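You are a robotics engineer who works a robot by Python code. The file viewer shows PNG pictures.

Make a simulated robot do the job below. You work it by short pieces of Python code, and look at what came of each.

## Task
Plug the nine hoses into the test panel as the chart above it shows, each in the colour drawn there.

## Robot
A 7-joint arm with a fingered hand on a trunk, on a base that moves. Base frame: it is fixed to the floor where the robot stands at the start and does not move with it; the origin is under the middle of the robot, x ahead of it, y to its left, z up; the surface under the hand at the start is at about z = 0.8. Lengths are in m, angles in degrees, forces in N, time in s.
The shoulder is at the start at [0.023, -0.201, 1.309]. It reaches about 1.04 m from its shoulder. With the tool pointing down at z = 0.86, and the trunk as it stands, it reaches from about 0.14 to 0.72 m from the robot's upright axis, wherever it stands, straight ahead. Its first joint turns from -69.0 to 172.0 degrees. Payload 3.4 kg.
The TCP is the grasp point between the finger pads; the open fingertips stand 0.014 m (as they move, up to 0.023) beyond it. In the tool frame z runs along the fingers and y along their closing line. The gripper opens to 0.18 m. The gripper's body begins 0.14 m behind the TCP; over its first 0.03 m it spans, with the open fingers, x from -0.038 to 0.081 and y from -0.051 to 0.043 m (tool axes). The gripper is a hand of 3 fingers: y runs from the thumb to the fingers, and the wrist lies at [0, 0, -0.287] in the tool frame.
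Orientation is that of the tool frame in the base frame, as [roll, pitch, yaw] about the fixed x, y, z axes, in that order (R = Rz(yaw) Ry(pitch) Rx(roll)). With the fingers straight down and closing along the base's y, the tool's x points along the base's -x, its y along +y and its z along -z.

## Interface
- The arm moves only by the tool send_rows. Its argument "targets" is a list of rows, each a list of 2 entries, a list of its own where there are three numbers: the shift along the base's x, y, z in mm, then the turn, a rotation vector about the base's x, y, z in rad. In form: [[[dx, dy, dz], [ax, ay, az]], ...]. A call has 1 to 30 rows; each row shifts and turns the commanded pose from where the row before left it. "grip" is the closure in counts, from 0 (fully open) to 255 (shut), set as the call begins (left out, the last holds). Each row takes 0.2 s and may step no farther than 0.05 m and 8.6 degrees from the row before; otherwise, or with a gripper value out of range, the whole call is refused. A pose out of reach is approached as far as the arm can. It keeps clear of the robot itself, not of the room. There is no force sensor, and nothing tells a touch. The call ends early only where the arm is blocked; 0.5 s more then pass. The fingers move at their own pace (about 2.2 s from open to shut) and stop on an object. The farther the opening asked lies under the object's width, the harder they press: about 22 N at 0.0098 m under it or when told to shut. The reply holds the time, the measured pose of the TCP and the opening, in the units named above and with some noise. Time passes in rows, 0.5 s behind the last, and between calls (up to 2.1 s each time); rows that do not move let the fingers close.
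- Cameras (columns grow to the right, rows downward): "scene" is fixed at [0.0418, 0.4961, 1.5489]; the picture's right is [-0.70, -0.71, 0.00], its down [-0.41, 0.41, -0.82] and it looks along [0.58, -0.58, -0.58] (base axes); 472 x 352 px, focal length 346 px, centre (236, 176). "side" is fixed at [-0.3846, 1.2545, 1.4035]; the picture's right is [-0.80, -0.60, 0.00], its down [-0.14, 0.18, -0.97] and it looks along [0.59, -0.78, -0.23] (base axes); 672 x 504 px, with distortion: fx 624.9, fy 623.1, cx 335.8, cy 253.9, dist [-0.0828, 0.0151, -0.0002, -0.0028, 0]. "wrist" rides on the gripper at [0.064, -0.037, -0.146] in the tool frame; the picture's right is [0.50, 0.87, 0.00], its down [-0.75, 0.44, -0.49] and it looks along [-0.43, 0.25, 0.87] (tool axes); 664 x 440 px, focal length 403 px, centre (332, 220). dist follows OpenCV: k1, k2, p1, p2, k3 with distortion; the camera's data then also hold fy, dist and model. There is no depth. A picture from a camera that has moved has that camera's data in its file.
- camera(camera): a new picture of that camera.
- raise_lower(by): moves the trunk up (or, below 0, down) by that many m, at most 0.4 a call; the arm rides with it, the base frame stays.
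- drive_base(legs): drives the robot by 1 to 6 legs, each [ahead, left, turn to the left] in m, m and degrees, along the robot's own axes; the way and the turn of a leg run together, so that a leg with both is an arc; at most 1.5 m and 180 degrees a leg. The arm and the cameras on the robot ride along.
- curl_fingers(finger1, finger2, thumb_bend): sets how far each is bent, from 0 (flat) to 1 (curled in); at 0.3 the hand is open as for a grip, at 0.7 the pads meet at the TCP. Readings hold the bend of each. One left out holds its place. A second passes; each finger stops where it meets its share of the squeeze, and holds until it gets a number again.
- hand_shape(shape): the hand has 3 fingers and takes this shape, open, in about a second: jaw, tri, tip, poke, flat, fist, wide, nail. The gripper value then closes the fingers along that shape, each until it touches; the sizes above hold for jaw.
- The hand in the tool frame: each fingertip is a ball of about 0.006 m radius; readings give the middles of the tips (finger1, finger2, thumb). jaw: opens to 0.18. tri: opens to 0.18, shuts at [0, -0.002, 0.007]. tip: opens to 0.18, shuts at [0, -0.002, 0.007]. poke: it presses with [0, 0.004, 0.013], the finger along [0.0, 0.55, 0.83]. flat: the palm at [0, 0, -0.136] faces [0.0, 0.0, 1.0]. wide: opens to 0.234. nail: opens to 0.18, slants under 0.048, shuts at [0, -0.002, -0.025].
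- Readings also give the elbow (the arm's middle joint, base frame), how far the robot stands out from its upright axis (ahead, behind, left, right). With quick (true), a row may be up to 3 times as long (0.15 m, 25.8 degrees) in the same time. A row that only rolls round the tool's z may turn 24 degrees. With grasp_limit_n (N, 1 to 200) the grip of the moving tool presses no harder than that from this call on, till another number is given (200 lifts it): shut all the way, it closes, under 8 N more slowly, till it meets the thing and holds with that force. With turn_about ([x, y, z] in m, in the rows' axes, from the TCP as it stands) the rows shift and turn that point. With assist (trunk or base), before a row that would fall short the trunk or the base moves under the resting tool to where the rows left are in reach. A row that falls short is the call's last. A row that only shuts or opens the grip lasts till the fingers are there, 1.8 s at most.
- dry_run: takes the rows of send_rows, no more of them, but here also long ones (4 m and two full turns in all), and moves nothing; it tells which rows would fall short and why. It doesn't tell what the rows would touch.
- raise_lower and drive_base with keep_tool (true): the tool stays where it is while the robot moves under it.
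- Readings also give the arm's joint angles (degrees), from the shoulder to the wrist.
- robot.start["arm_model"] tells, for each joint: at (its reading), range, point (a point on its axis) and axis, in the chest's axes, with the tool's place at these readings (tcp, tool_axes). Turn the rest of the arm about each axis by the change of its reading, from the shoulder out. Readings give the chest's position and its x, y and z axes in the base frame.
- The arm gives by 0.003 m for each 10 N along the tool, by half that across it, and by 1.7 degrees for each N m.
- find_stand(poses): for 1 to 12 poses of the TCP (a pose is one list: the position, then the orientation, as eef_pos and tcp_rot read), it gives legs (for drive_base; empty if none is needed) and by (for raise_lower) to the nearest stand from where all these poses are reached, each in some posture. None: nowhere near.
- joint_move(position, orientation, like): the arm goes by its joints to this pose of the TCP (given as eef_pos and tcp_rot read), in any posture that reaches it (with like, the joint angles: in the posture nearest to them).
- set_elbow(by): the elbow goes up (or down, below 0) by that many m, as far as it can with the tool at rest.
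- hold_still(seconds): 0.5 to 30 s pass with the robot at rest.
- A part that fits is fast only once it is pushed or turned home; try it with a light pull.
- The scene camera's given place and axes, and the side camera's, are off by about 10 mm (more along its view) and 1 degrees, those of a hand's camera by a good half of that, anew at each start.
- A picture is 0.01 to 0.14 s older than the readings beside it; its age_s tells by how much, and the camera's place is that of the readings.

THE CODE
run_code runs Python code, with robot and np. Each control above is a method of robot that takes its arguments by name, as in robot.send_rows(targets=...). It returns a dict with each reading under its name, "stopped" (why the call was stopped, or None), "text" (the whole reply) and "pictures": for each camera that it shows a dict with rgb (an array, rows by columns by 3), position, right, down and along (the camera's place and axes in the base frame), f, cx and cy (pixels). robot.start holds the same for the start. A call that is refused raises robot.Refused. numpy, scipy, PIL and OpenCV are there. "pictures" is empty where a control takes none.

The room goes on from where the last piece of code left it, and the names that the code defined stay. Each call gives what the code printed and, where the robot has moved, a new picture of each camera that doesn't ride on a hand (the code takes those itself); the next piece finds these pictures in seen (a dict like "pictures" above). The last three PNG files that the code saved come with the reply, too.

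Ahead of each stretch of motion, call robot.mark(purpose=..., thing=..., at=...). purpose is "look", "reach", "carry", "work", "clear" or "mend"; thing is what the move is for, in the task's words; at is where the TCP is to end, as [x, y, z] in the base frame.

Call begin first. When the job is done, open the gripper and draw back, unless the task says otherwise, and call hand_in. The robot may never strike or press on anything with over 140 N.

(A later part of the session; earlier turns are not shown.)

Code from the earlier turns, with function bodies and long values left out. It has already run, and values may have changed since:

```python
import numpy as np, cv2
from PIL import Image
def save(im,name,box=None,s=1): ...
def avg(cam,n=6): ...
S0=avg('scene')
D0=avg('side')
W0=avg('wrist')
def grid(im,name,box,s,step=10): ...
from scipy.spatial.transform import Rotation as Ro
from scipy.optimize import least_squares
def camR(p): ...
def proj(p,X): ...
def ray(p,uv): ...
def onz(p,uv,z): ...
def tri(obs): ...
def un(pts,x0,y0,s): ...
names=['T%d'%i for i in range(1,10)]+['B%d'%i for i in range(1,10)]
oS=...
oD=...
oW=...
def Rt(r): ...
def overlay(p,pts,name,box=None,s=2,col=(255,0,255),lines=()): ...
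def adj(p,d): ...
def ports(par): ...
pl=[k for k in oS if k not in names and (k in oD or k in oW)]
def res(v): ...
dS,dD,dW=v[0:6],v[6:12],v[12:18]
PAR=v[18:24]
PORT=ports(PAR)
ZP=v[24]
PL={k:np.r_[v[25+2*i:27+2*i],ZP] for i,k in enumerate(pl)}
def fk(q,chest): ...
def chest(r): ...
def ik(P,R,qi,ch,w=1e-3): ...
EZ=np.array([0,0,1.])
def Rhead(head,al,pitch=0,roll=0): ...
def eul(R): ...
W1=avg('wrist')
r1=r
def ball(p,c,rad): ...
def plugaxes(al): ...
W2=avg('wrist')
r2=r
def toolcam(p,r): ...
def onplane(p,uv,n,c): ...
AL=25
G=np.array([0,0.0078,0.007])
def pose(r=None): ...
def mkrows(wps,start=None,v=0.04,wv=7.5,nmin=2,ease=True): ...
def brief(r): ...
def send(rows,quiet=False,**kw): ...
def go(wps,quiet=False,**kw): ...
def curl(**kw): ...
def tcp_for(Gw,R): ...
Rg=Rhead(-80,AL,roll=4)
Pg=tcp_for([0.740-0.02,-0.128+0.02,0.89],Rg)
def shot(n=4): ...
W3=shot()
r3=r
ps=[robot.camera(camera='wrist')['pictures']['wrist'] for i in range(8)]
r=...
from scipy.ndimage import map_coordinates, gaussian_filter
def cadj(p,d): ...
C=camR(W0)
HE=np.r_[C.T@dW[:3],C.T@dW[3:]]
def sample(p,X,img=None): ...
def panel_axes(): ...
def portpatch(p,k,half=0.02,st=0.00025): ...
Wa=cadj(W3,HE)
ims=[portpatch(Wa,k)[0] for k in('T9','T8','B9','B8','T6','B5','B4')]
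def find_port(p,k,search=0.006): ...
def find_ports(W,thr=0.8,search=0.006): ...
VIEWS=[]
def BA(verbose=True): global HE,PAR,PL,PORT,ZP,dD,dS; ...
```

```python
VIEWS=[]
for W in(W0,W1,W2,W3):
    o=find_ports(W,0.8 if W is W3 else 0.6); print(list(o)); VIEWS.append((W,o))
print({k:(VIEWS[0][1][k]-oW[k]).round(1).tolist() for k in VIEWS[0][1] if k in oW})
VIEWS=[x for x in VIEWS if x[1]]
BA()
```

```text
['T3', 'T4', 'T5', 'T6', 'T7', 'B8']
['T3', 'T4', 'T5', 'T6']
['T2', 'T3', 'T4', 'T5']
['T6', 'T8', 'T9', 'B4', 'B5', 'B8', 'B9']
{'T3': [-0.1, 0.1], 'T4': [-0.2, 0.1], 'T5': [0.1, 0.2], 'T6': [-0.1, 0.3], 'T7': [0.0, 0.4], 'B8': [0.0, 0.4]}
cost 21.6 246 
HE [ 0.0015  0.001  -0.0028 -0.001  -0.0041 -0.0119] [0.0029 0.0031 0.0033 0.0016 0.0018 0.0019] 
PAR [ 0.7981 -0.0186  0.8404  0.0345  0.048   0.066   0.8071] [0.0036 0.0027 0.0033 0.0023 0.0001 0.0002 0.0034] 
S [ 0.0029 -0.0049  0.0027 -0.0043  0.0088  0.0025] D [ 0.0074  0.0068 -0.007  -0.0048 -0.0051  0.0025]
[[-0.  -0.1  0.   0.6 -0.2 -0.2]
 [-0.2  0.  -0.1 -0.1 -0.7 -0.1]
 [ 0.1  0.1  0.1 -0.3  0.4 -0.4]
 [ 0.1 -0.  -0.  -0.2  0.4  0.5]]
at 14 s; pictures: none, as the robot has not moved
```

```python
al_=np.array([-0.4265,0.2462,0.8703]); al_/=np.linalg.norm(al_); rt_=np.array([.5,np.sqrt(3)/2,0]); rt_-=al_*(al_@rt_); rt_/=np.linalg.norm(rt_)
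WN=dict(position=np.array([0.0639,-0.0369,-0.1458]),right=rt_,down=np.cross(al_,rt_),along=al_,f=403.,cx=332.,cy=220.)
TIPOBS=[(np.array([0.0004,-0.0358,0.0074]),(180+294/4,90+254/4)),(np.array([0.0309,0.0181,0.007]),(180+905/4,90+267/4)),(np.array([0.0351,-0.0204,-0.0297]),(180+600/4,90+146/4))]
import inspect
def BA(verbose=True):
    global HE,PAR,PORT,dS,dD,ZP,PL
    nv=len(VIEWS)
    def res(v):
        X=ports(v[18:24]); r=[]
        for i,k in enumerate(pl): X[k]=np.r_[v[25+2*i:27+2*i],v[24]+(0.004 if k=='U2R' else 0)]
        for c,o in((adj(S0,v[0:6]),oS),(adj(D0,v[6:12]),oD)):
            ks=[k for k in o if k in X]; sg=np.array([0.2 if k in names else 0.5 for k in ks])[:,None]
            r.append(((proj(c,np.array([X[k] for k in ks]))-np.array([o[k] for k in ks]))/sg).ravel())
        b=25+2*len(pl)
        for i,(W,o) in enumerate(VIEWS):
            d=v[b+6*i:b+6*i+6]; c=cadj(W,v[12:18]+d)
            o=dict(o)
            if i==0: o={**oW,**o}
            ks=list(o); sg=np.array([0.25 if k in names else 0.5 for k in ks])[:,None]
            r.append(((proj(c,np.array([X[k] for k in ks]))-np.array([o[k] for k in ks]))/sg).ravel())
            r.append(d/np.r_[[.0005]*3,[.001]*3])
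        c=cadj(WN,v[12:18]); r.append((proj(c,np.array([t for t,_ in TIPOBS]))-np.array([u for _,u in TIPOBS])).ravel()/1.5)
        r.append(v[:18]/np.r_[[.01]*3,[.012]*3,[.01]*3,[.012]*3,[.004]*3,[.007]*3])
        return np.concatenate(r)
    v0=np.r_[dS,dD,HE,PAR,ZP,np.concatenate([PL[k][:2] for k in pl]),np.zeros(6*nv)]
    s=least_squares(res,v0,loss='soft_l1',f_scale=2.0,x_scale=0.001); v=s.x
    sd=np.sqrt(np.diag(np.linalg.inv(s.jac.T@s.jac)))
    dS,dD,HE,PAR,ZP=v[0:6],v[6:12],v[12:18],v[18:24],v[24]; PORT=ports(PAR)
    PL={k:np.r_[v[25+2*i:27+2*i],ZP] for i,k in enumerate(pl)}
    if verbose: print('cost',round(s.cost,1),len(s.fun),'\nHE',HE.round(4),sd[12:18].round(4),'\nPAR',v[18:25].round(4),sd[18:25].round(4),'\nS',dS.round(4),'D',dD.round(4)); print((v[25+2*len(pl):].reshape(-1,6)[-5:]*1000).round(1))
BA()
# plug model: barrel centre c, axis a
DIM=dict(rb=0.0065,hb=0.0135,rn=0.0031,ln=0.030)
def avec(yaw,pit): return np.array([np.cos(yaw)*np.cos(pit),np.sin(yaw)*np.cos(pit),np.sin(pit)])
def plug_edges(p,c,a,D=None):
    D=D or DIM; v=c-p['position']; v=v-a*(a@v); d=np.linalg.norm(v); v/=d; s=np.cross(a,v)
    E=[]
    def side(rad,ts,tag):
        for sg in(1,-1):
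            n=sg*s*np.sqrt(1-(rad/d)**2)-v*rad/d
            for t in ts: E.append((c+a*t+n*rad,n,tag))
    side(D['rb'],np.linspace(-D['hb']+.002,D['hb']-.002,12),'b')
    side(D['rn'],np.linspace(D['hb']+.006,D['hb']+D['ln']-D['rn']-.001,12),'n')
    for t in np.linspace(-1.1,1.1,9):
        n=-v*np.cos(t)+s*np.sin(t)
        E.append((c+a*(D['hb']-.0002)+n*(D['rb']-.0002),a,'f')); E.append((c-a*(D['hb']-.0002)+n*(D['rb']-.0002),-a,'r'))
    ct=c+a*(D['hb']+D['ln']-D['rn']); w=ct-p['position']; w/=np.linalg.norm(w); f=a-w*(w@a); f/=np.linalg.norm(f); s2=np.cross(w,f)
    for t in np.linspace(-1.2,1.2,9):
        n=f*np.cos(t)+s2*np.sin(t); E.append((ct+n*D['rn'],n,'t'))
    X=np.array([e[0] for e in E]); N=np.array([e[1] for e in E]); uv=proj(p,X); nn=proj(p,X+N*1e-4)-uv; nn/=np.linalg.norm(nn,axis=1)[:,None]
    return X,uv,nn,np.array([e[2] for e in E])
def bright(p,g=1.6):
    q=dict(p); q['rgb']=np.clip(p['rgb']*g,0,255).astype(np.uint8); return q
def showplug(p,c,a,name,s=6,extra=(),pad=22):
    X,uv,nn,tag=plug_edges(p,c,a); allu=np.r_[uv,proj(p,np.array(extra))] if len(extra) else uv
    lo=np.maximum(allu.min(0)-pad,0).astype(int); hi=np.minimum(allu.max(0)+pad,p['rgb'].shape[1::-1]).astype(int)
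    g=min(2.2,150/np.median(p['rgb'][lo[1]:hi[1],lo[0]:hi[0]].max(-1)))
    return overlay(bright(p,g),list(X)+list(extra),name,(lo[0],lo[1],hi[0],hi[1]),s)
Wa=cadj(W3,HE)
A=onz(Wa,(285+150/8,110+133/8),ZP); B=onz(Wa,(285+618/8,110+585/8),ZP); a=(A-B)/np.linalg.norm(A-B)
print(A,B,np.linalg.norm(A-B),np.degrees(np.arctan2(a[1],a[0])),PL['K1R'])
c=A-a*(DIM['hb']+DIM['ln']-DIM['rn']); print(c)
showplug(Wa,c,a,'a.png',8);
```

```text
cost 27.8 272 
HE [ 0.0018 -0.0006 -0.0033 -0.0017 -0.0047 -0.0114] [0.0004 0.0005 0.0018 0.0013 0.0014 0.0016] 
PAR [ 0.7968 -0.0195  0.8405  0.0337  0.048   0.0659  0.8075] [0.0011 0.0007 0.0019 0.002  0.0001 0.0002 0.0021] 
S [ 0.0024 -0.0055  0.0018 -0.0043  0.0083  0.0016] D [ 0.0085  0.0056 -0.007  -0.0048 -0.0048  0.0017]
[[ 0.  -0.2 -0.1  0.4 -0.1 -0.3]
 [-0.2  0.  -0.1 -0.1 -0.7 -0. ]
 [ 0.   0.1  0.1 -0.3  0.2 -0.4]
 [ 0.1  0.   0.  -0.   0.4  0.5]]
[ 0.74493028 -0.16847823  0.80750917] [ 0.74240757 -0.11525974  0.80750917] 0.0532782450503539 -87.28605227774155 [ 0.74007717 -0.12826608  0.80750917]
[ 0.74301735 -0.12812354  0.80750917]
at 14 s; pictures: a.png
```

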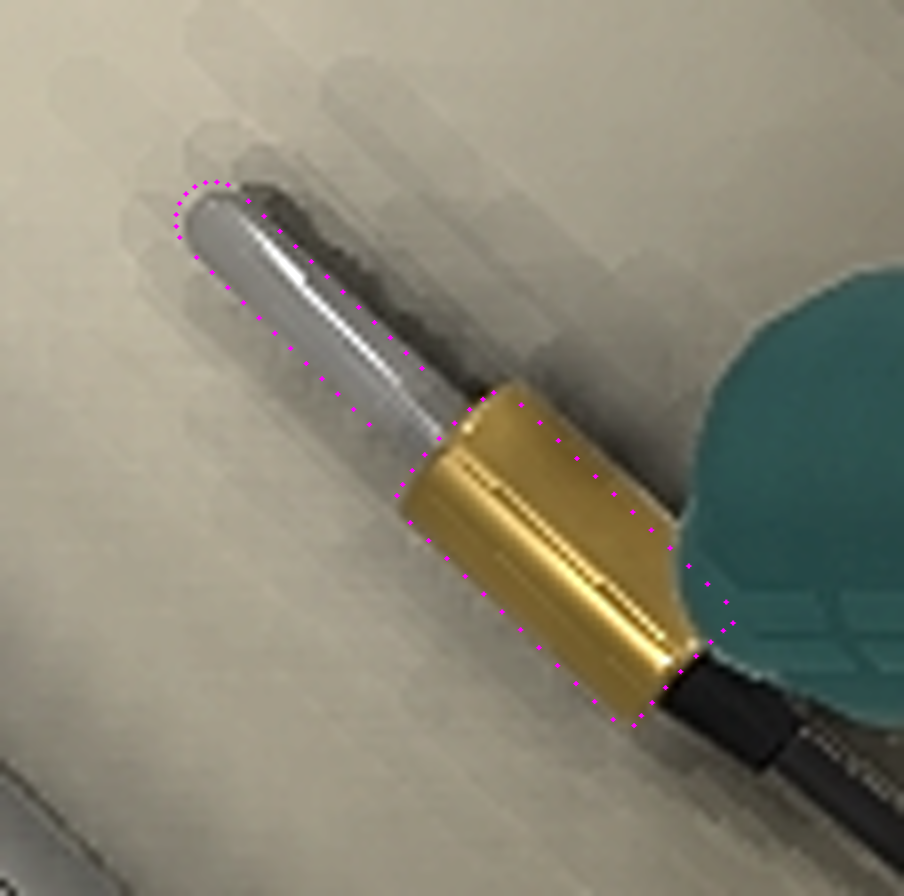

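```python
from scipy.optimize import minimize
def feats(p):
    im=p['rgb'].astype(float); s=im.sum(-1)+20
    L=np.log(s); Y=(im[...,0]-im[...,2])/s; T=(im[...,1]-im[...,0])/s
    return np.stack([gaussian_filter(L,.5),gaussian_filter(Y,.6),gaussian_filter(T,.6)],-1)
def sampF(F,uv):
    return np.stack([map_coordinates(F[...,c],[uv[:,1]-.5,uv[:,0]-.5],order=1,mode='nearest') for c in range(3)],-1)
def edge_score(p,F,c,a,w=0.8,D=None):
    X,uv,nn,tag=plug_edges(p,c,a,D)
    fi=sampF(F,uv-nn*w); fo=sampF(F,uv+nn*w); d=fi-fo
    brass=np.isin(tag,['b','f','r'])
    sb=np.tanh(d[:,1]/0.2)*(fi[:,2]<0.03)*np.where(fo[:,2]>0.05,0.3,1)
    sn=np.tanh(np.sqrt((d[:,0]/0.6)**2+(d[:,1]/0.08)**2))*(fi[:,2]<0.04)*(fi[:,1]<0.1)*np.where(d[:,1]>0.02,0.4,1)
    return np.where(brass,sb,sn).sum()
def fit(p,mk,x0,step,tries=12,seed=0,prior=None):
    F=feats(p); x0=np.array(x0,float); step=np.array(step,float); rs=np.random.RandomState(seed); best=None
    def cost(u,w):
        m=mk(x0+u*step); return -edge_score(p,F,m[0],m[1],w,m[2] if len(m)>2 else None)+(prior(x0+u*step) if prior else 0)
    cand=[np.zeros(len(x0))]+[rs.randn(len(x0))*1.5 for i in range(250)]
    cand.sort(key=lambda u:cost(u,2.5))
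    for u in cand[:tries//3]:
        for w,sz in((2.0,.6),(0.9,.25)):
            u=minimize(cost,u,args=(w,),method='Nelder-Mead',options=dict(initial_simplex=np.r_[[u],u+np.eye(len(u))*sz],xatol=.01,fatol=.01,maxfev=500)).x
        f=cost(u,0.9)
        if best is None or f<best[0]: best=(f,u)
    return x0+best[1]*step,-best[0]
mk=lambda x:(np.array([x[0],x[1],ZP]),avec(x[2],0),dict(rb=x[3],hb=x[4],rn=x[5],ln=x[6]))
x,sc=fit(Wa,mk,[0.7427,-0.128,np.radians(-87.3),.007,.0133,.003,.0295],[.0005,.0005,.01,.0002,.0003,.0001,.0004]); print(x.round(5),np.degrees(x[2]),sc)
DIM=mk(x)[2]; c,a=mk(x)[:2]; showplug(Wa,c,a,'a.png',8)
uvK1R=proj(Wa,c)[0]
c2=onz(Wa,(344,27.5),ZP); print(c2,PL['K2R'])
```

```text
[ 0.74218 -0.12747 -1.50562  0.00677  0.01356  0.00307  0.02974] -86.26591677265736 29.78501926842138
[ 0.68350569 -0.1860463   0.80750917] [ 0.68079914 -0.18566108  0.80750917]
at 14 s; pictures: a.png
```

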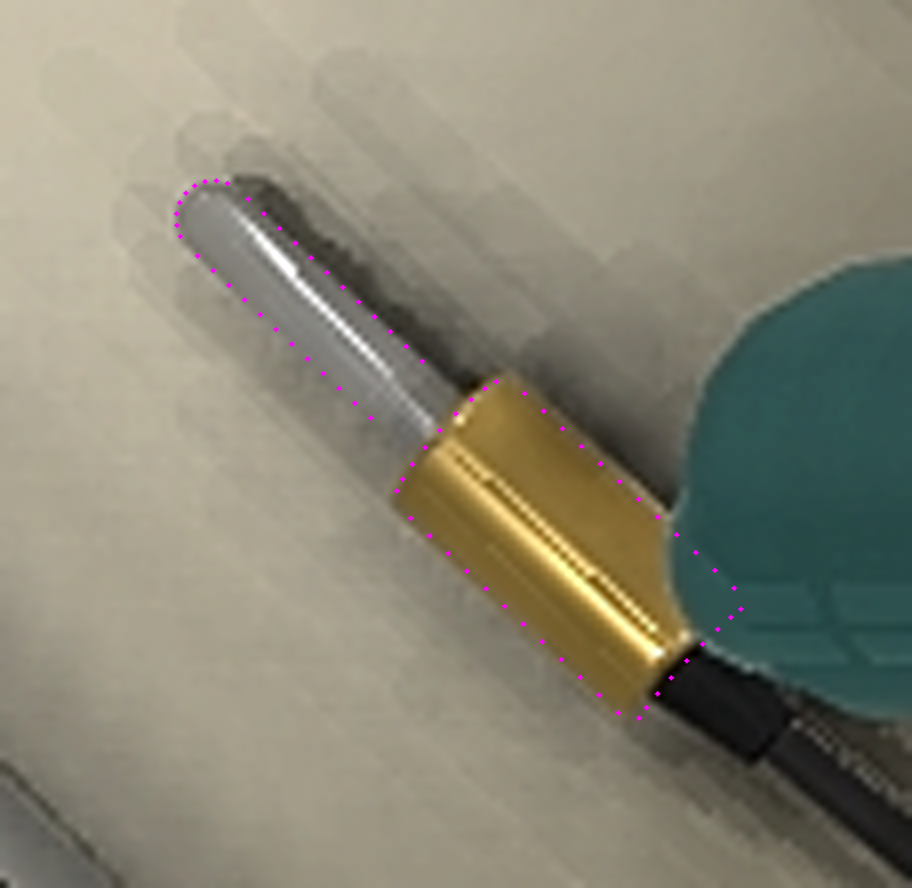

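```python
VIEWS[-1][1].update(K1R=uvK1R,K2R=np.array([344,27.5])); BA()
Wa=cadj(W3,HE); c=onz(Wa,uvK1R,ZP); a=avec(np.radians(-86.3),0); print(c)
Gt=c-a*0.002+[0,0,0.0046+0.010]
r=go([(tcp_for(Gt+[-0.003,0.003,0.025],Rg),Rg),(tcp_for(Gt,Rg),Rg)],v=0.025)
W4=shot(); r4=r; Wa4=cadj(W4,HE)
save(bright(W4)['rgb'],'a.png',s=1.5); showplug(Wa4,c,a,'b.png',6);
```

```text
cost 31.8 276 
HE [ 0.0018 -0.0005 -0.0034 -0.0016 -0.0045 -0.0116] [0.0004 0.0005 0.0018 0.0013 0.0014 0.0016] 
PAR [ 0.7968 -0.0194  0.8405  0.0339  0.048   0.066   0.8073] [0.0011 0.0007 0.0019 0.002  0.0001 0.0002 0.0021] 
S [ 0.002  -0.0053  0.0011 -0.0046  0.0076  0.0017] D [ 0.0082  0.0055 -0.0081 -0.0049 -0.0054  0.0017]
[[ 0.  -0.2 -0.   0.3 -0.1 -0.3]
 [-0.2  0.  -0.1 -0.1 -0.8 -0. ]
 [ 0.1  0.1  0.1 -0.3  0.2 -0.3]
 [ 0.2  0.   0.   0.   0.4  0.5]]
[ 0.74224425 -0.12748433  0.80730319]
t 15.0 pos [0.7452, -0.1293, 0.8338] rot [-154.6, 3.8, -170.0] stopped None 
  tips [[0.0205, 0.0107, 0.0065], [-0.0195, 0.011, 0.007], [0.0004, 0.0527, -0.0378]] [0.63, 0.63, 1.0] 
  q [88.9, 22.7, -123.9, 52.3, -96.4, 67.9, 117.5] elbow [0.4368, -0.1622, 1.28]
  err mm [3.  0.4 2.3] deg [-0.43  0.13 -0.03]
at 15 s; pictures: scene, side, a.png, b.png
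```

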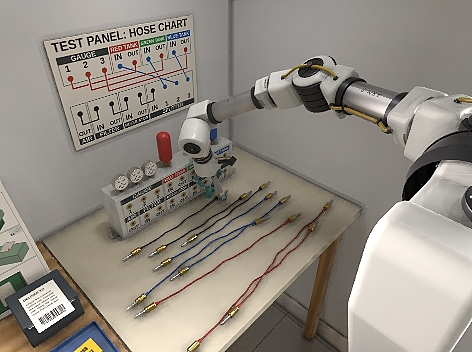

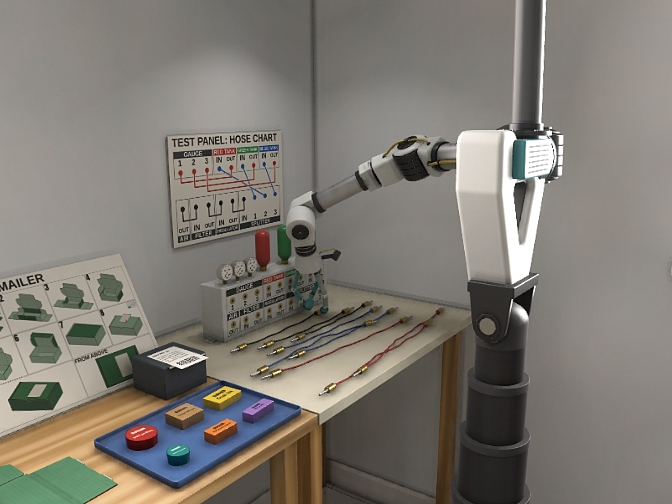

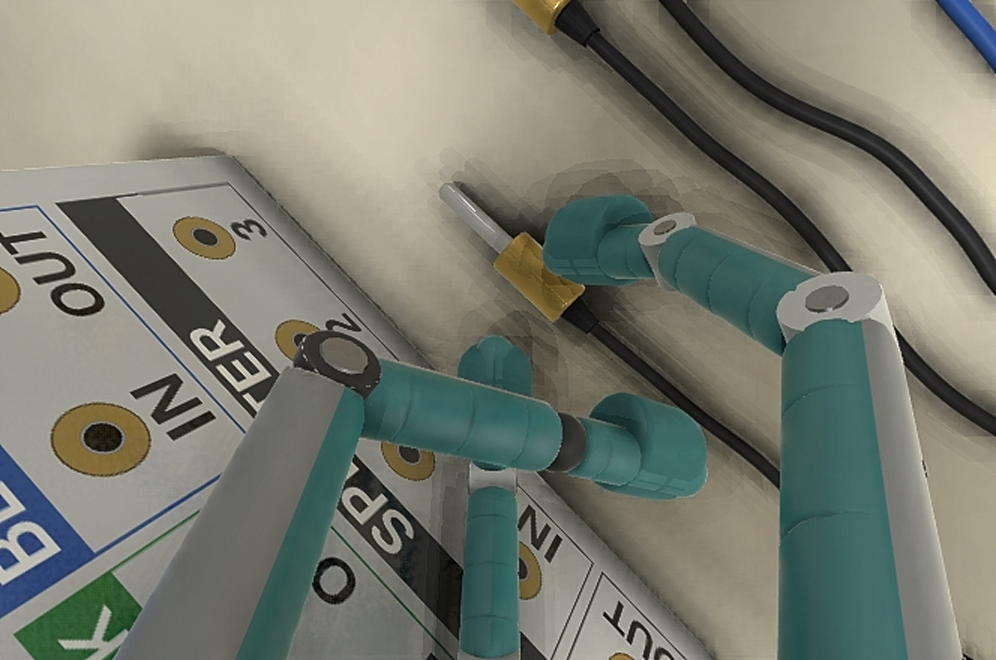

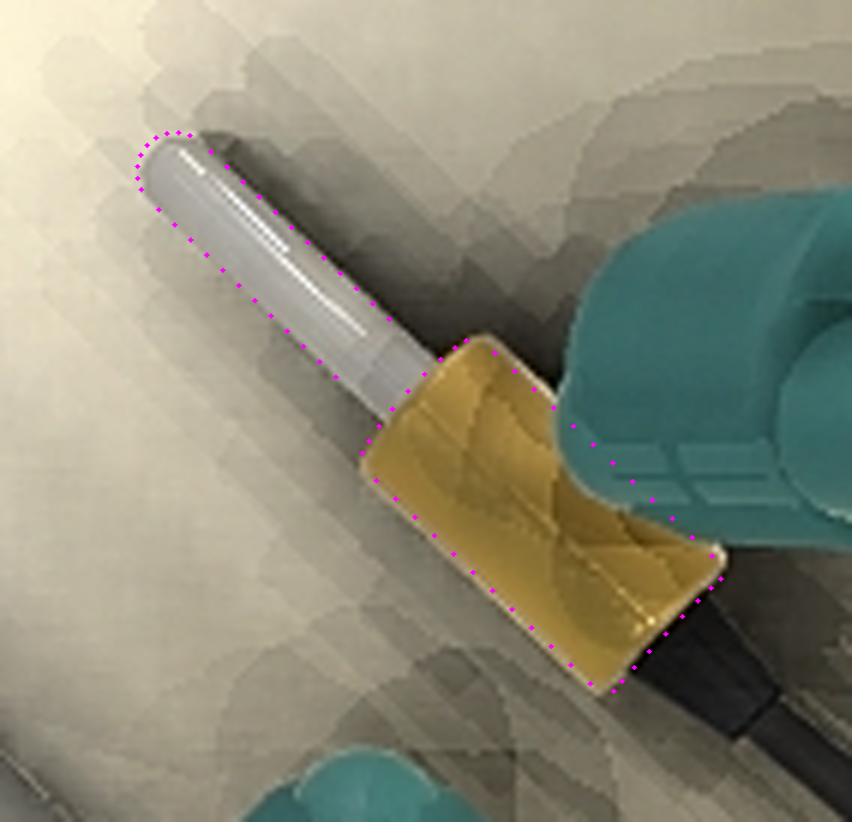

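```python
def toolpose(W):
    C=camR(W); u,_,vt=np.linalg.svd(C); R=u@vt@camR(WN).T
    return W['position']-R@WN['position'],R
print(toolpose(W4)[0].round(4),eul(toolpose(W4)[1]).round(2), toolpose(W3)[0].round(4))
mk=lambda x:(np.array([x[0],x[1],ZP]),avec(x[2],0),dict(rb=x[3],hb=x[4],rn=x[5],ln=x[6]))
x,sc=fit(Wa4,mk,[c[0],c[1],np.radians(-86.3),.007,.0135,.003,.0295],[.0005,.0005,.01,.0002,.0003,.0001,.0004]); print(x.round(5),np.degrees(x[2]),sc)
o=find_ports(W4); print(list(o)); o['K1R']=proj(Wa4,mk(x)[0])[0]; VIEWS.append((W4,o)); BA()
DIM=dict(rb=0.007,hb=0.0135,rn=0.003,ln=0.0295)
c=onz(cadj(W4,HE),o['K1R'],ZP); print(c)
P,R=pose(); print('pinch now',P+R@G)
Gt=c-a*0.002+[0,0,0.0065]
r=go([(tcp_for(Gt,Rg),Rg)],v=0.005)
```

```text
[ 0.7452 -0.1289  0.8339] [-154.61    3.73 -169.96] [ 0.7177 -0.112   0.9   ]
[ 0.74203 -0.12751 -1.5001   0.00677  0.01386  0.00306  0.029  ] -85.94926899590706 30.758421348648817
['T8', 'B9']
cost 32.0 288 
HE [ 0.0017 -0.0006 -0.0033 -0.0018 -0.0045 -0.0116] [0.0004 0.0005 0.0018 0.0011 0.0013 0.0014] 
PAR [ 0.797  -0.0193  0.8403  0.0339  0.048   0.066   0.8071] [0.001  0.0006 0.0018 0.0017 0.0001 0.0002 0.002 ] 
S [ 0.0019 -0.0052  0.0011 -0.0046  0.0075  0.0017] D [ 0.0081  0.0057 -0.0083 -0.0049 -0.0056  0.0017]
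[[ 0.  -0.2 -0.   0.4 -0.1 -0.4]
 [-0.2  0.  -0.1 -0.1 -0.8 -0. ]
 [ 0.1  0.1  0.1 -0.3  0.3 -0.4]
 [ 0.1  0.1  0.1  0.   0.4  0.4]
 [-0.  -0.1 -0.1 -0.   0.   0.1]]
[ 0.74211996 -0.12753393  0.80711746]
pinch now [ 0.74512893 -0.12520669  0.82415222]
t 16.4 pos [0.7413, -0.1319, 0.8207] rot [-155.0, 4.2, -169.9] stopped None 
  tips [[0.0205, 0.0107, 0.0065], [-0.0195, 0.011, 0.007], [0.0004, 0.0527, -0.0378]] [0.63, 0.63, 1.0] 
  q [88.0, 23.2, -124.0, 52.7, -97.0, 66.6, 118.3] elbow [0.4342, -0.1635, 1.2726]
  err mm [-0.7 -2.2 -2.5] deg [ 0.03 -0.2   0.1 ]
at 16 s; pictures: scene, side
```

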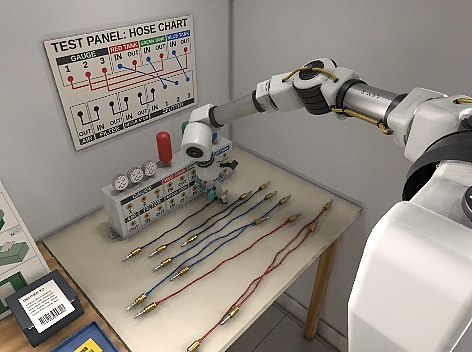

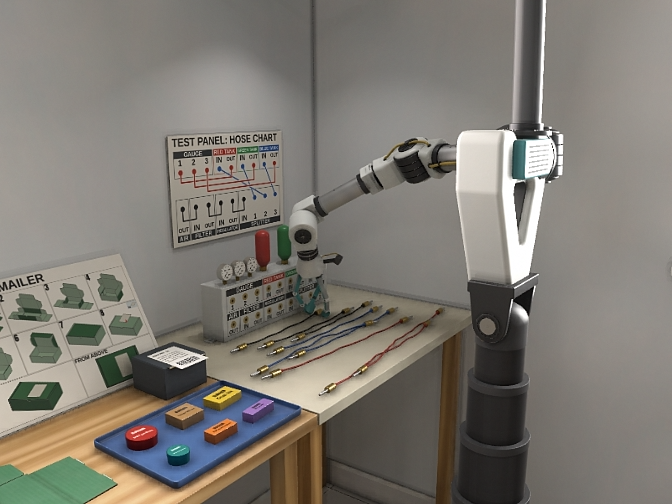

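```python
W5=shot(); r5=r; Wa5=cadj(W5,HE); print(toolpose(W5)[0].round(4),eul(toolpose(W5)[1]).round(2))
P,R=toolpose(W5); tp=[P+R@np.array(t) for t in r['fingertips']]; print(np.round(tp,4))
overlay(bright(Wa5,1.8),list(plug_edges(Wa5,c,a)[0]),'a.png',(270,100,490,340),5,lines=[ball(Wa5,t,.0064) for t in tp])
d_=avg('side'); save(d_['rgb'],'b.png',(285,265,345,325),14)
```

```text
[ 0.742  -0.1306  0.8205] [-155.05    4.23 -169.94]
[[ 0.7214 -0.1272  0.8086]
 [ 0.7607 -0.1201  0.8109]
 [ 0.7296 -0.0681  0.8324]]
at 16 s; pictures: a.png, b.png
```

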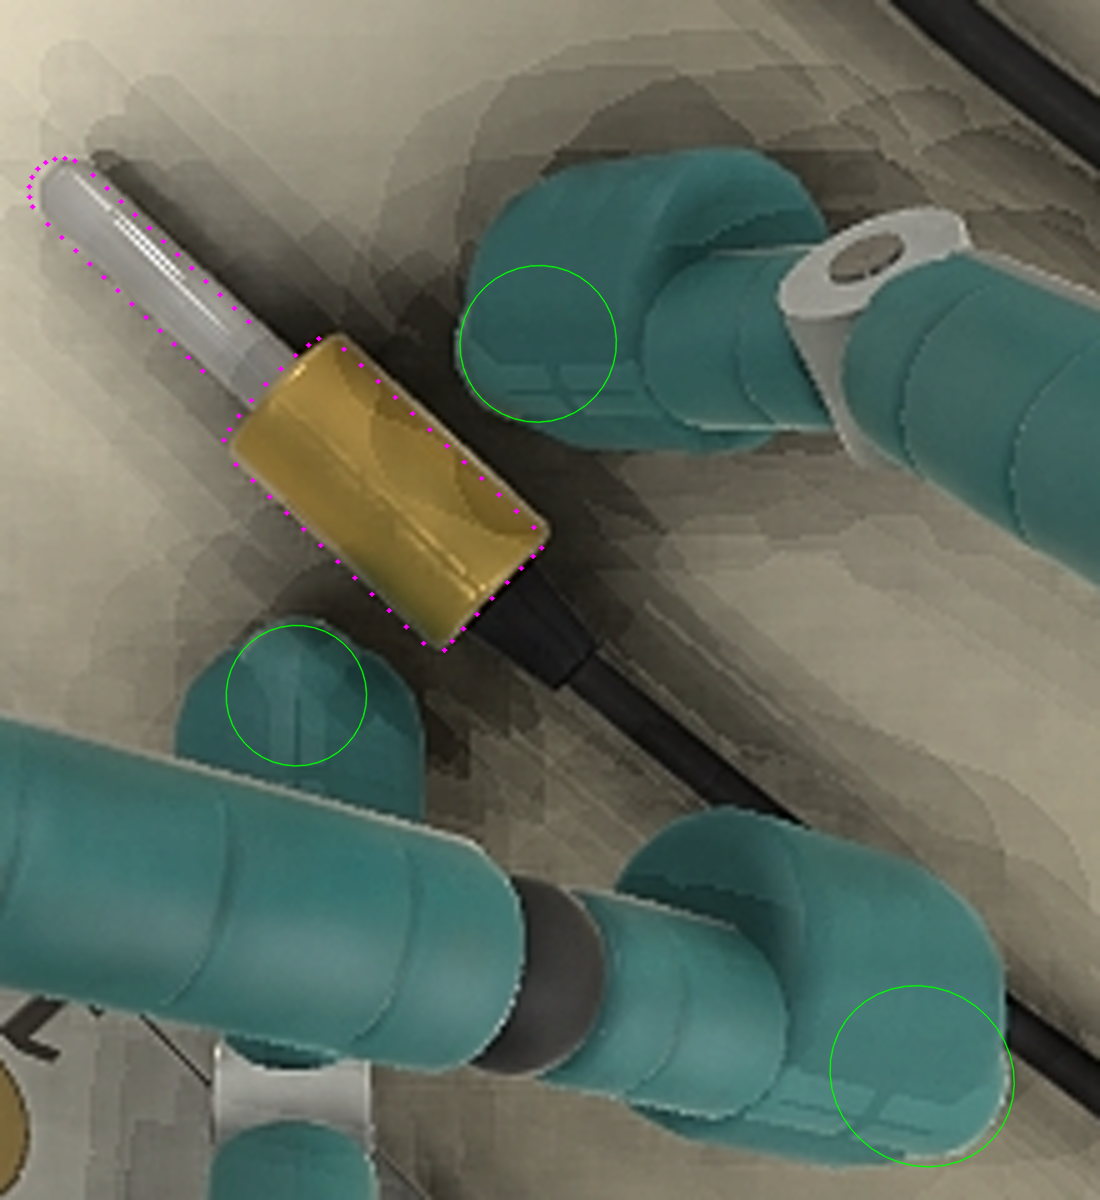

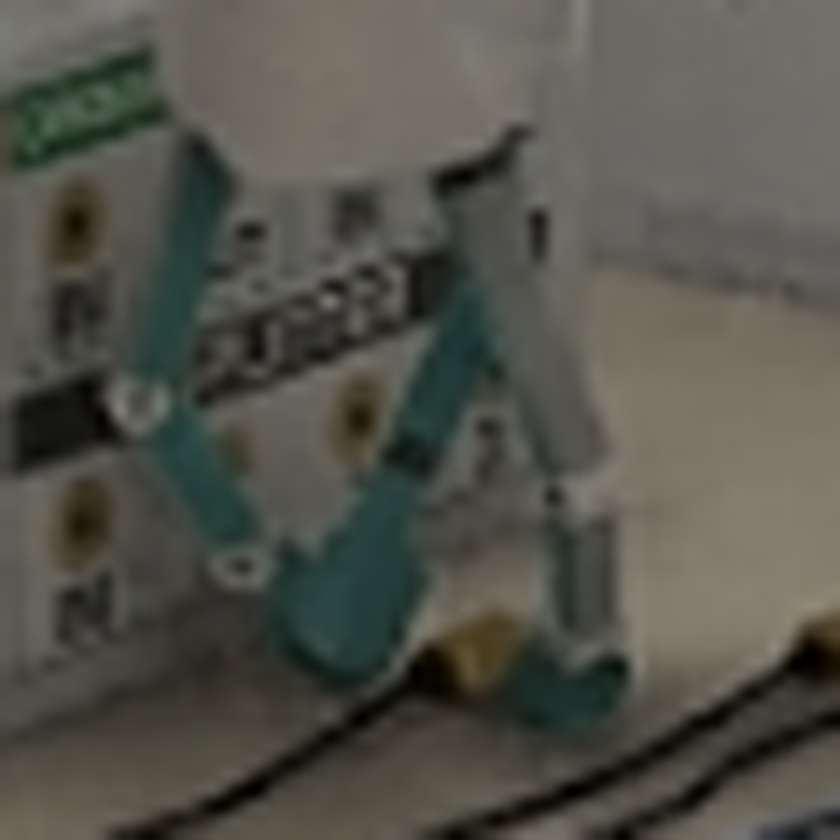

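```python
r=send([[[0.6,0,-2.0],[0,0,0]]])
W6=shot(); print(toolpose(W6)[0].round(4),eul(toolpose(W6)[1]).round(2))
Wa6=cadj(W6,HE); P,R=toolpose(W6); tp=[P+R@np.array(t) for t in r['fingertips']]; print(np.round(tp,4))
overlay(bright(Wa6,1.8),list(plug_edges(Wa6,c,a)[0]),'a.png',(270,100,450,270),5,lines=[ball(Wa6,t,.0064) for t in tp]);
```

```text
t 17.0 pos [0.742, -0.1302, 0.8202] rot [-155.1, 4.2, -169.8] stopped None 
  tips [[0.0191, 0.0107, 0.0066], [-0.0195, 0.011, 0.007], [0.0004, 0.0527, -0.0378]] [0.63, 0.63, 1.0] 
  q [87.8, 23.0, -124.0, 52.5, -97.0, 66.5, 118.3] elbow [0.435, -0.1638, 1.2758]
[ 0.7409 -0.1302  0.8199] [-154.95    4.08 -169.88]
[[ 0.7216 -0.1266  0.8081]
 [ 0.7596 -0.1198  0.8103]
 [ 0.7284 -0.0677  0.8318]]
at 17 s; pictures: scene, side, a.png
```

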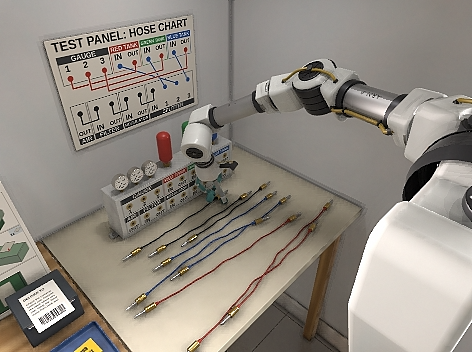

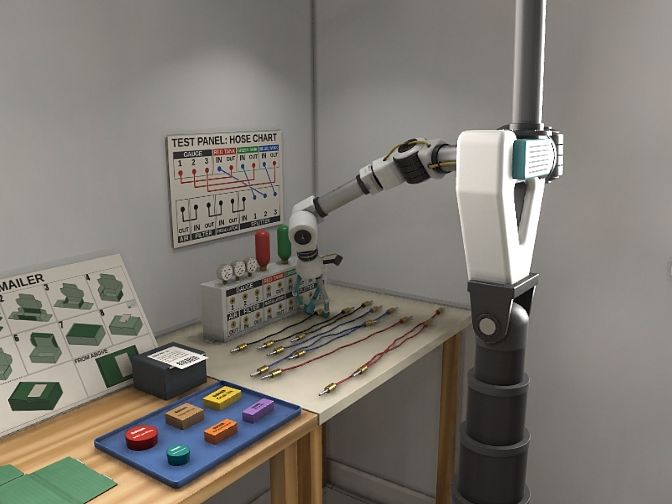

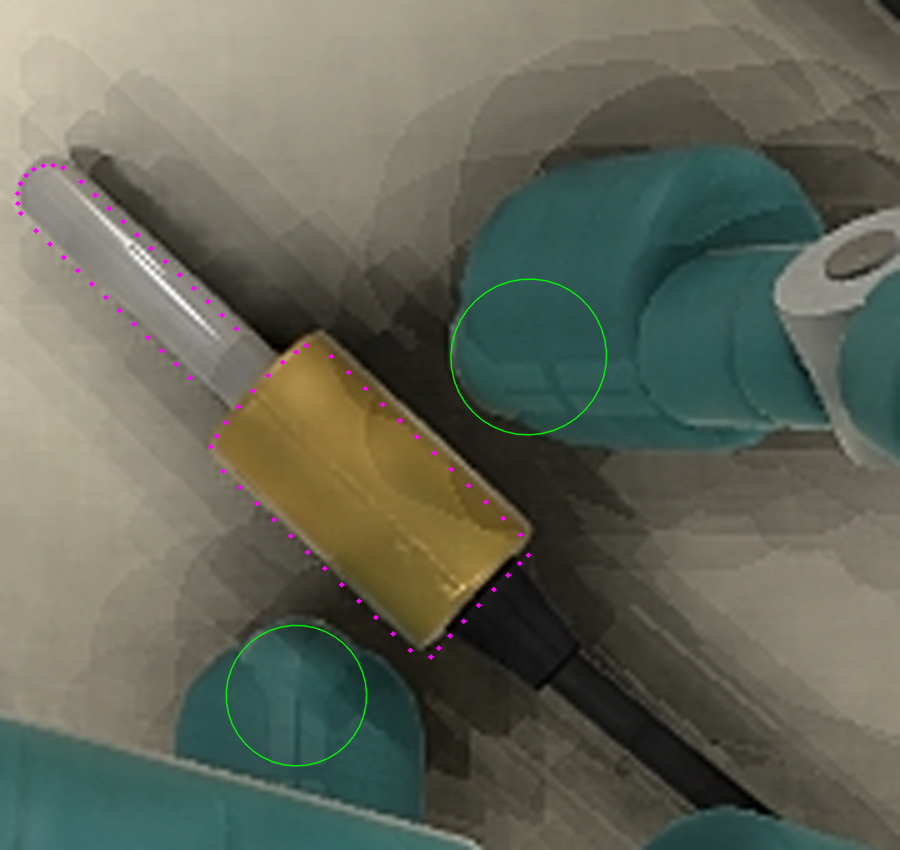

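```python
r=curl(finger1=0.72,finger2=0.72); print(r['text'])
W7=shot(); Wa7=cadj(W7,HE); P,R=toolpose(W7); tp=[P+R@np.array(t) for t in r['fingertips']]; print(np.round(tp,4))
mk=lambda x:(np.array([x[0],x[1],ZP]),avec(x[2],0))
x,sc=fit(Wa7,mk,[c[0],c[1],np.radians(-84)],[.001,.001,.04]); print(x.round(5),np.degrees(x[2]),sc)
c7,a7=mk(x); print('in tool',R.T@(c7-P),R.T@a7)
overlay(bright(Wa7,1.8),list(plug_edges(Wa7,c7,a7)[0]),'a.png',(260,100,450,270),5,lines=[ball(Wa7,t,.0064) for t in tp]);
```

```text
curl [[0.0145, 0.0058, 0.0068], [-0.0086, 0.0036, 0.0071], [0.0004, 0.0527, -0.0378]] [0.66, 0.69, 1.0] [0.741, -0.1303, 0.8199]
time_s: 18.2
eef_pos: [0.741, -0.1303, 0.8199]
tcp_rot: [-155.0, 4.1, -169.9]
gripper_width: 0.052
shape: fingers
bend: [0.66, 0.69, 1.0]
fingertips: [[0.0145, 0.0058, 0.0068], [-0.0086, 0.0036, 0.0071], [0.0004, 0.0527, -0.0378]]
joint angles: [87.8, 23.0, -124.0, 52.5, -97.0, 66.5, 118.3]
elbow: [0.435, -0.1638, 1.2758]
trunk travel left (down, up): [-0.415, 0.128]
robot x, y, heading: [0.0488, 0.1662, 0.1]
stands out: [0.743, 0.279, 0.266, 0.415]
chest position: [0.0571, 0.1583, 1.3075]
chest axes: [[0.9999, 0.0, -0.0148], [0.0, 1.0, 0.0037], [0.0148, -0.0037, 0.9999]]
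[[ 0.7267 -0.1302  0.8104]
 [ 0.7497 -0.1283  0.8128]
 [ 0.7283 -0.0676  0.832 ]]
[ 0.73951 -0.12708 -1.54264] -88.38698174149705 18.54651264331467
in tool [0.00160203 0.00836523 0.010319  ] [ 0.1470977  -0.9007996   0.40856131]
at 18 s; pictures: scene, side, a.png
```

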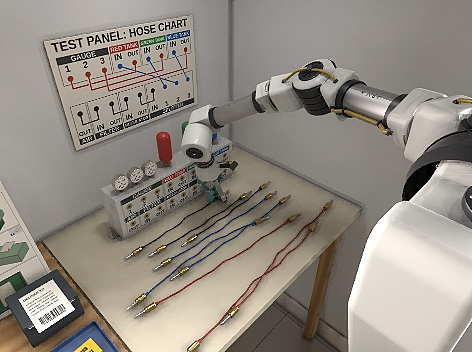

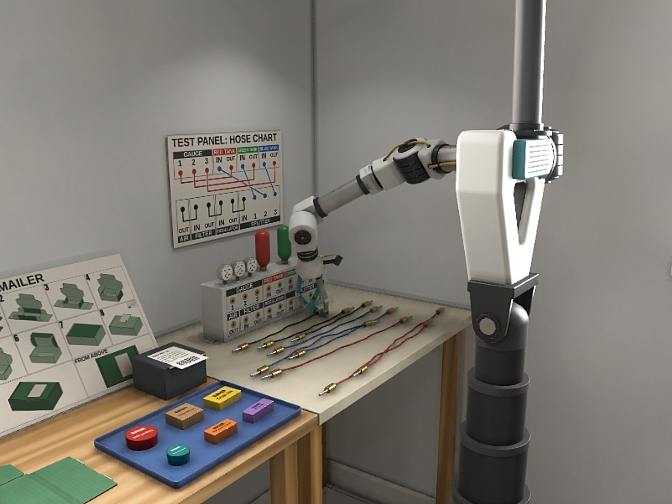

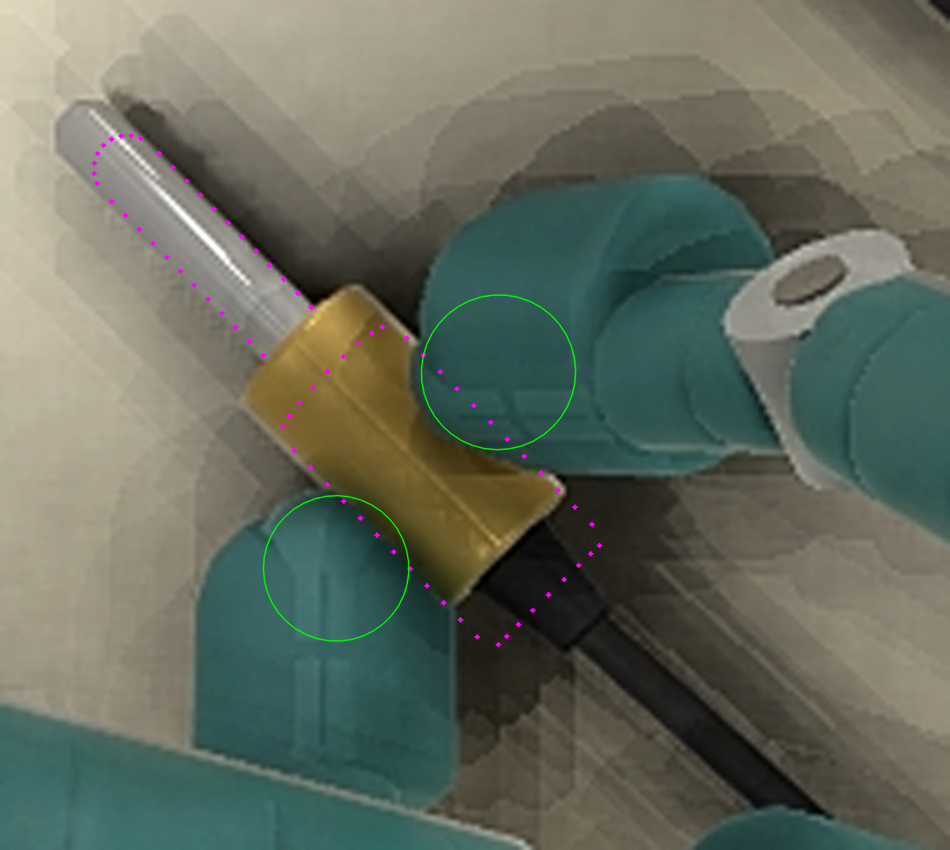

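```python
def fit(p,mk,x0,step,tries=5,seed=0,prior=None,N=500):
    F=feats(p); x0=np.array(x0,float); step=np.array(step,float); rs=np.random.RandomState(seed); best=None
    def cost(u,w):
        x=x0+u*step; m=mk(x); return -edge_score(p,F,m[0],m[1],w,m[2] if len(m)>2 else None)+(prior(x) if prior else 0)
    cand=[np.zeros(len(x0))]+[rs.randn(len(x0))*rs.choice([1,2.5]) for i in range(N)]
    cand.sort(key=lambda u:cost(u,4.5))
    for u in cand[:tries]:
        for w,sz in((3.5,1.),(1.8,.4),(0.9,.2)):
            u=minimize(cost,u,args=(w,),method='Nelder-Mead',options=dict(initial_simplex=np.r_[[u],u+np.eye(len(u))*sz],xatol=.02,fatol=.02,maxfev=300)).x
        f=cost(u,0.9)
        if best is None or f<best[0]: best=(f,u)
    return x0+best[1]*step,-best[0]
import time; t0=time.time()
x,sc=fit(Wa7,mk,[c[0],c[1],np.radians(-84)],[.002,.002,.04]); print(x.round(5),np.degrees(x[2]),sc,time.time()-t0)
c7,a7=mk(x); ct,at=R.T@(c7-P),R.T@a7; print('in tool',ct,at)
robot.mark(purpose='carry',thing='black hose',at=[0.78,-0.068,0.85])
P0,R0=pose()
r=go([(P0+[-0.004,0.002,0.02],R0),(P0+[-0.03,0.01,0.045],R0)],v=0.02)
W8=shot(); Wt8=cadj({**W8,**WN},HE)
showplug(Wt8,ct,at,'a.png',6); save(bright(W8)['rgb'],'b.png',s=1.5)
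```

```text
[ 0.73912 -0.13184 -1.5232 ] -87.27306712489944 25.668142593065852 2.949319362640381
in tool [0.00281704 0.00414056 0.01219229] [ 0.12789457 -0.90262814  0.41098104]
t 19.9 pos [0.7113, -0.1205, 0.8637] rot [-155.2, 4.0, -170.0] stopped None 
  tips [[0.0132, 0.0051, 0.0066], [-0.0086, 0.0036, 0.0071], [0.0004, 0.0527, -0.0378]] [0.67, 0.69, 1.0] 
  q [94.0, 27.2, -124.4, 65.3, -98.1, 70.3, 124.3] elbow [0.427, -0.1875, 1.3114]
  err mm [ 0.3 -0.2 -1.2] deg [ 0.18  0.13 -0.09]
at 20 s; pictures: scene, side, a.png, b.png
```

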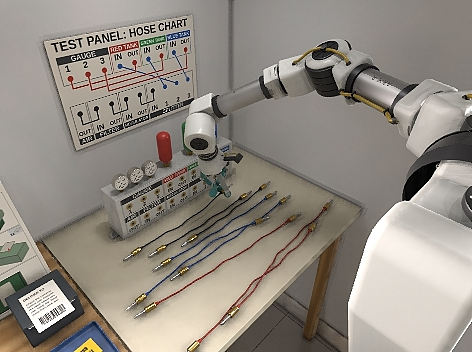

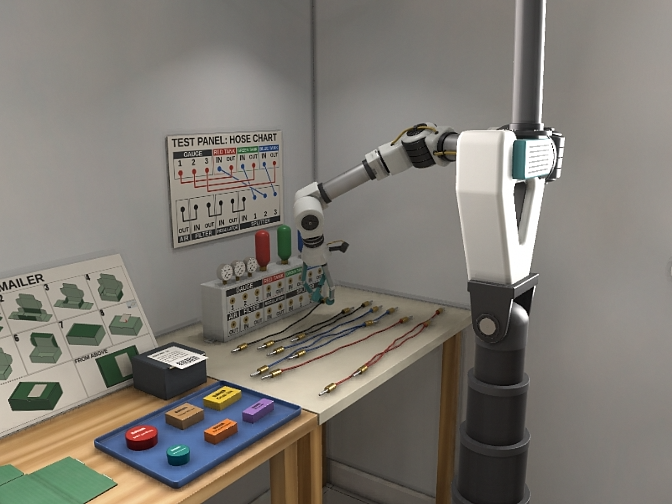

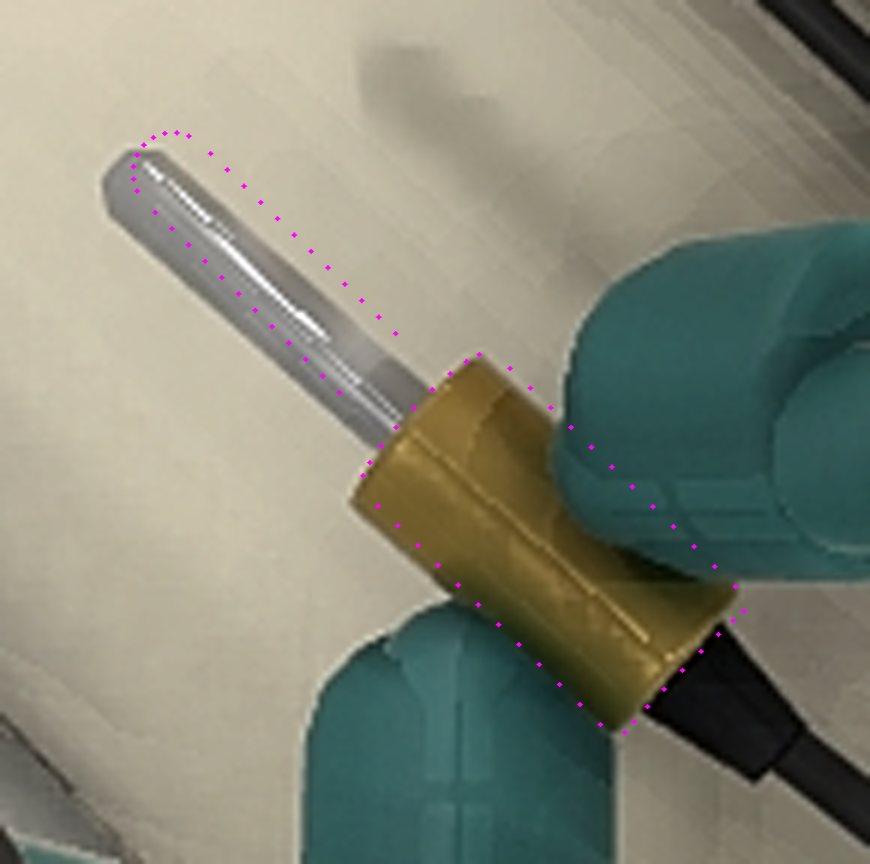

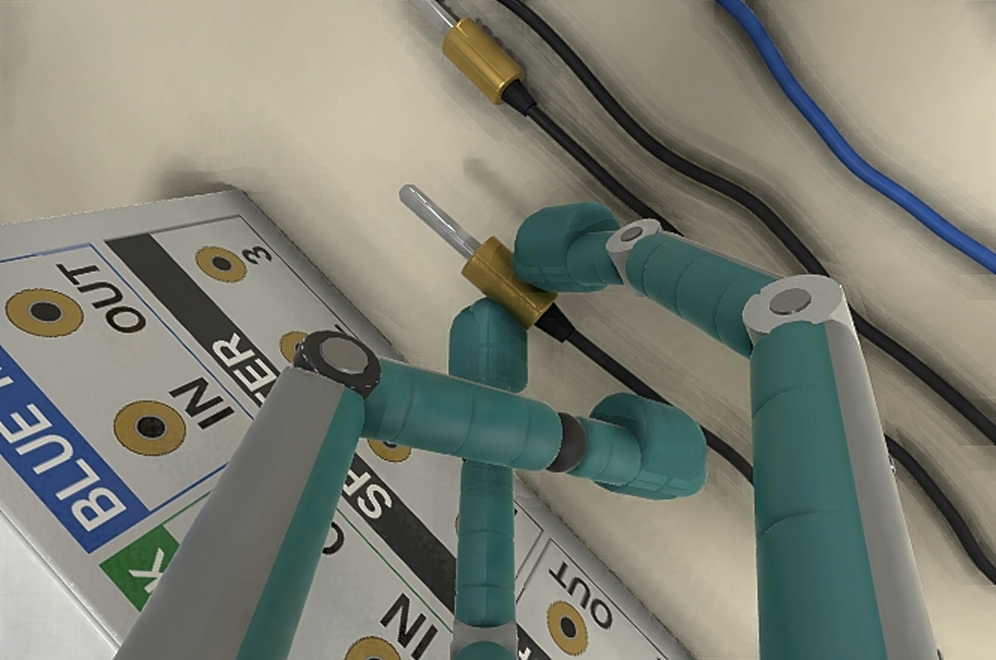

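```python
# calibrate plug dimensions on the table pictures
for W in(W4,W5,W6,W7):
    Wx=cadj(W,HE); cc=c7 if W is W7 else c
    mkd=lambda x:(np.array([x[0],x[1],ZP]),avec(x[2],0),dict(rb=x[3],hb=x[4],rn=x[5],ln=x[6]))
    x,sc=fit(Wx,mkd,[cc[0],cc[1],np.radians(-86.5),.007,.0135,.003,.0295],[.0005,.0005,.01,.0002,.0003,.0001,.0004],N=200); print((x*1000).round(2),sc)
PA=plugaxes(AL)
def fit_hand(W,ct,at,sig=(.0007,.0015,.001),N=500,st=1.):
    Wt=cadj({**W,**WN},HE); a0=PA.T@at; y0=np.arctan2(a0[1],a0[0]); p0=np.arcsin(a0[2])
    mkh=lambda x:(ct+PA@x[:3],PA@avec(x[3],x[4]))
    pr=lambda x:0.15*((x[1]/sig[0])**2+(x[0]/sig[1]/2)**2+(x[2]/sig[2])**2)
    x,sc=fit(Wt,mkh,[0,0,0,y0,p0],np.array([.0007,.0004,.0004,.03,.06])*st,prior=pr,N=N,tries=8)
    print('shift f,l,u mm',(x[:3]*1000).round(2),'yaw,pitch',np.degrees(x[3:]).round(1),'from',np.degrees([y0,p0]).round(1),'score',round(sc,1))
    return mkh(x)+(Wt,)
ct8,at8,Wt8=fit_hand(W8,ct,at)
showplug(Wt8,ct8,at8,'a.png',6)
def fixedviews(W,ct,at,name='b.png'):
    P,R=toolpose(W); c_=P+R@ct; a_=R@at; out=[]
    for cam,d in(('scene',dS),('side',dD)):
        p=adj(avg(cam,8),d); u=proj(p,c_+a_*0.015)[0].astype(int); box=(u[0]-18,u[1]-16,u[0]+18,u[1]+16)
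        out.append(overlay(bright(p,1.8),[c_-a_*.0135,c_+a_*.0135,c_+a_*.04],None,box,16))
    Image.fromarray(np.concatenate(out,1)).save(name)
fixedviews(W8,ct8,at8)
```

```text
[  742.12  -127.54 -1499.86     6.76    13.87     3.06    28.99] 30.75660230498618
[  741.39  -127.32 -1502.36     6.63    13.74     3.04    28.76] 33.77789823217993
[  741.25  -128.18 -1499.45     6.73    13.82     3.07    28.95] 33.10826141648203
[  739.59  -132.06 -1533.42     6.53    13.95     3.16    28.99] 29.273750953589943
shift f,l,u mm [ 0.28  0.68 -0.23] yaw,pitch [-6.3  5. ] from [-7.3  0.5] score 28.8
at 20 s; pictures: a.png, b.png
```

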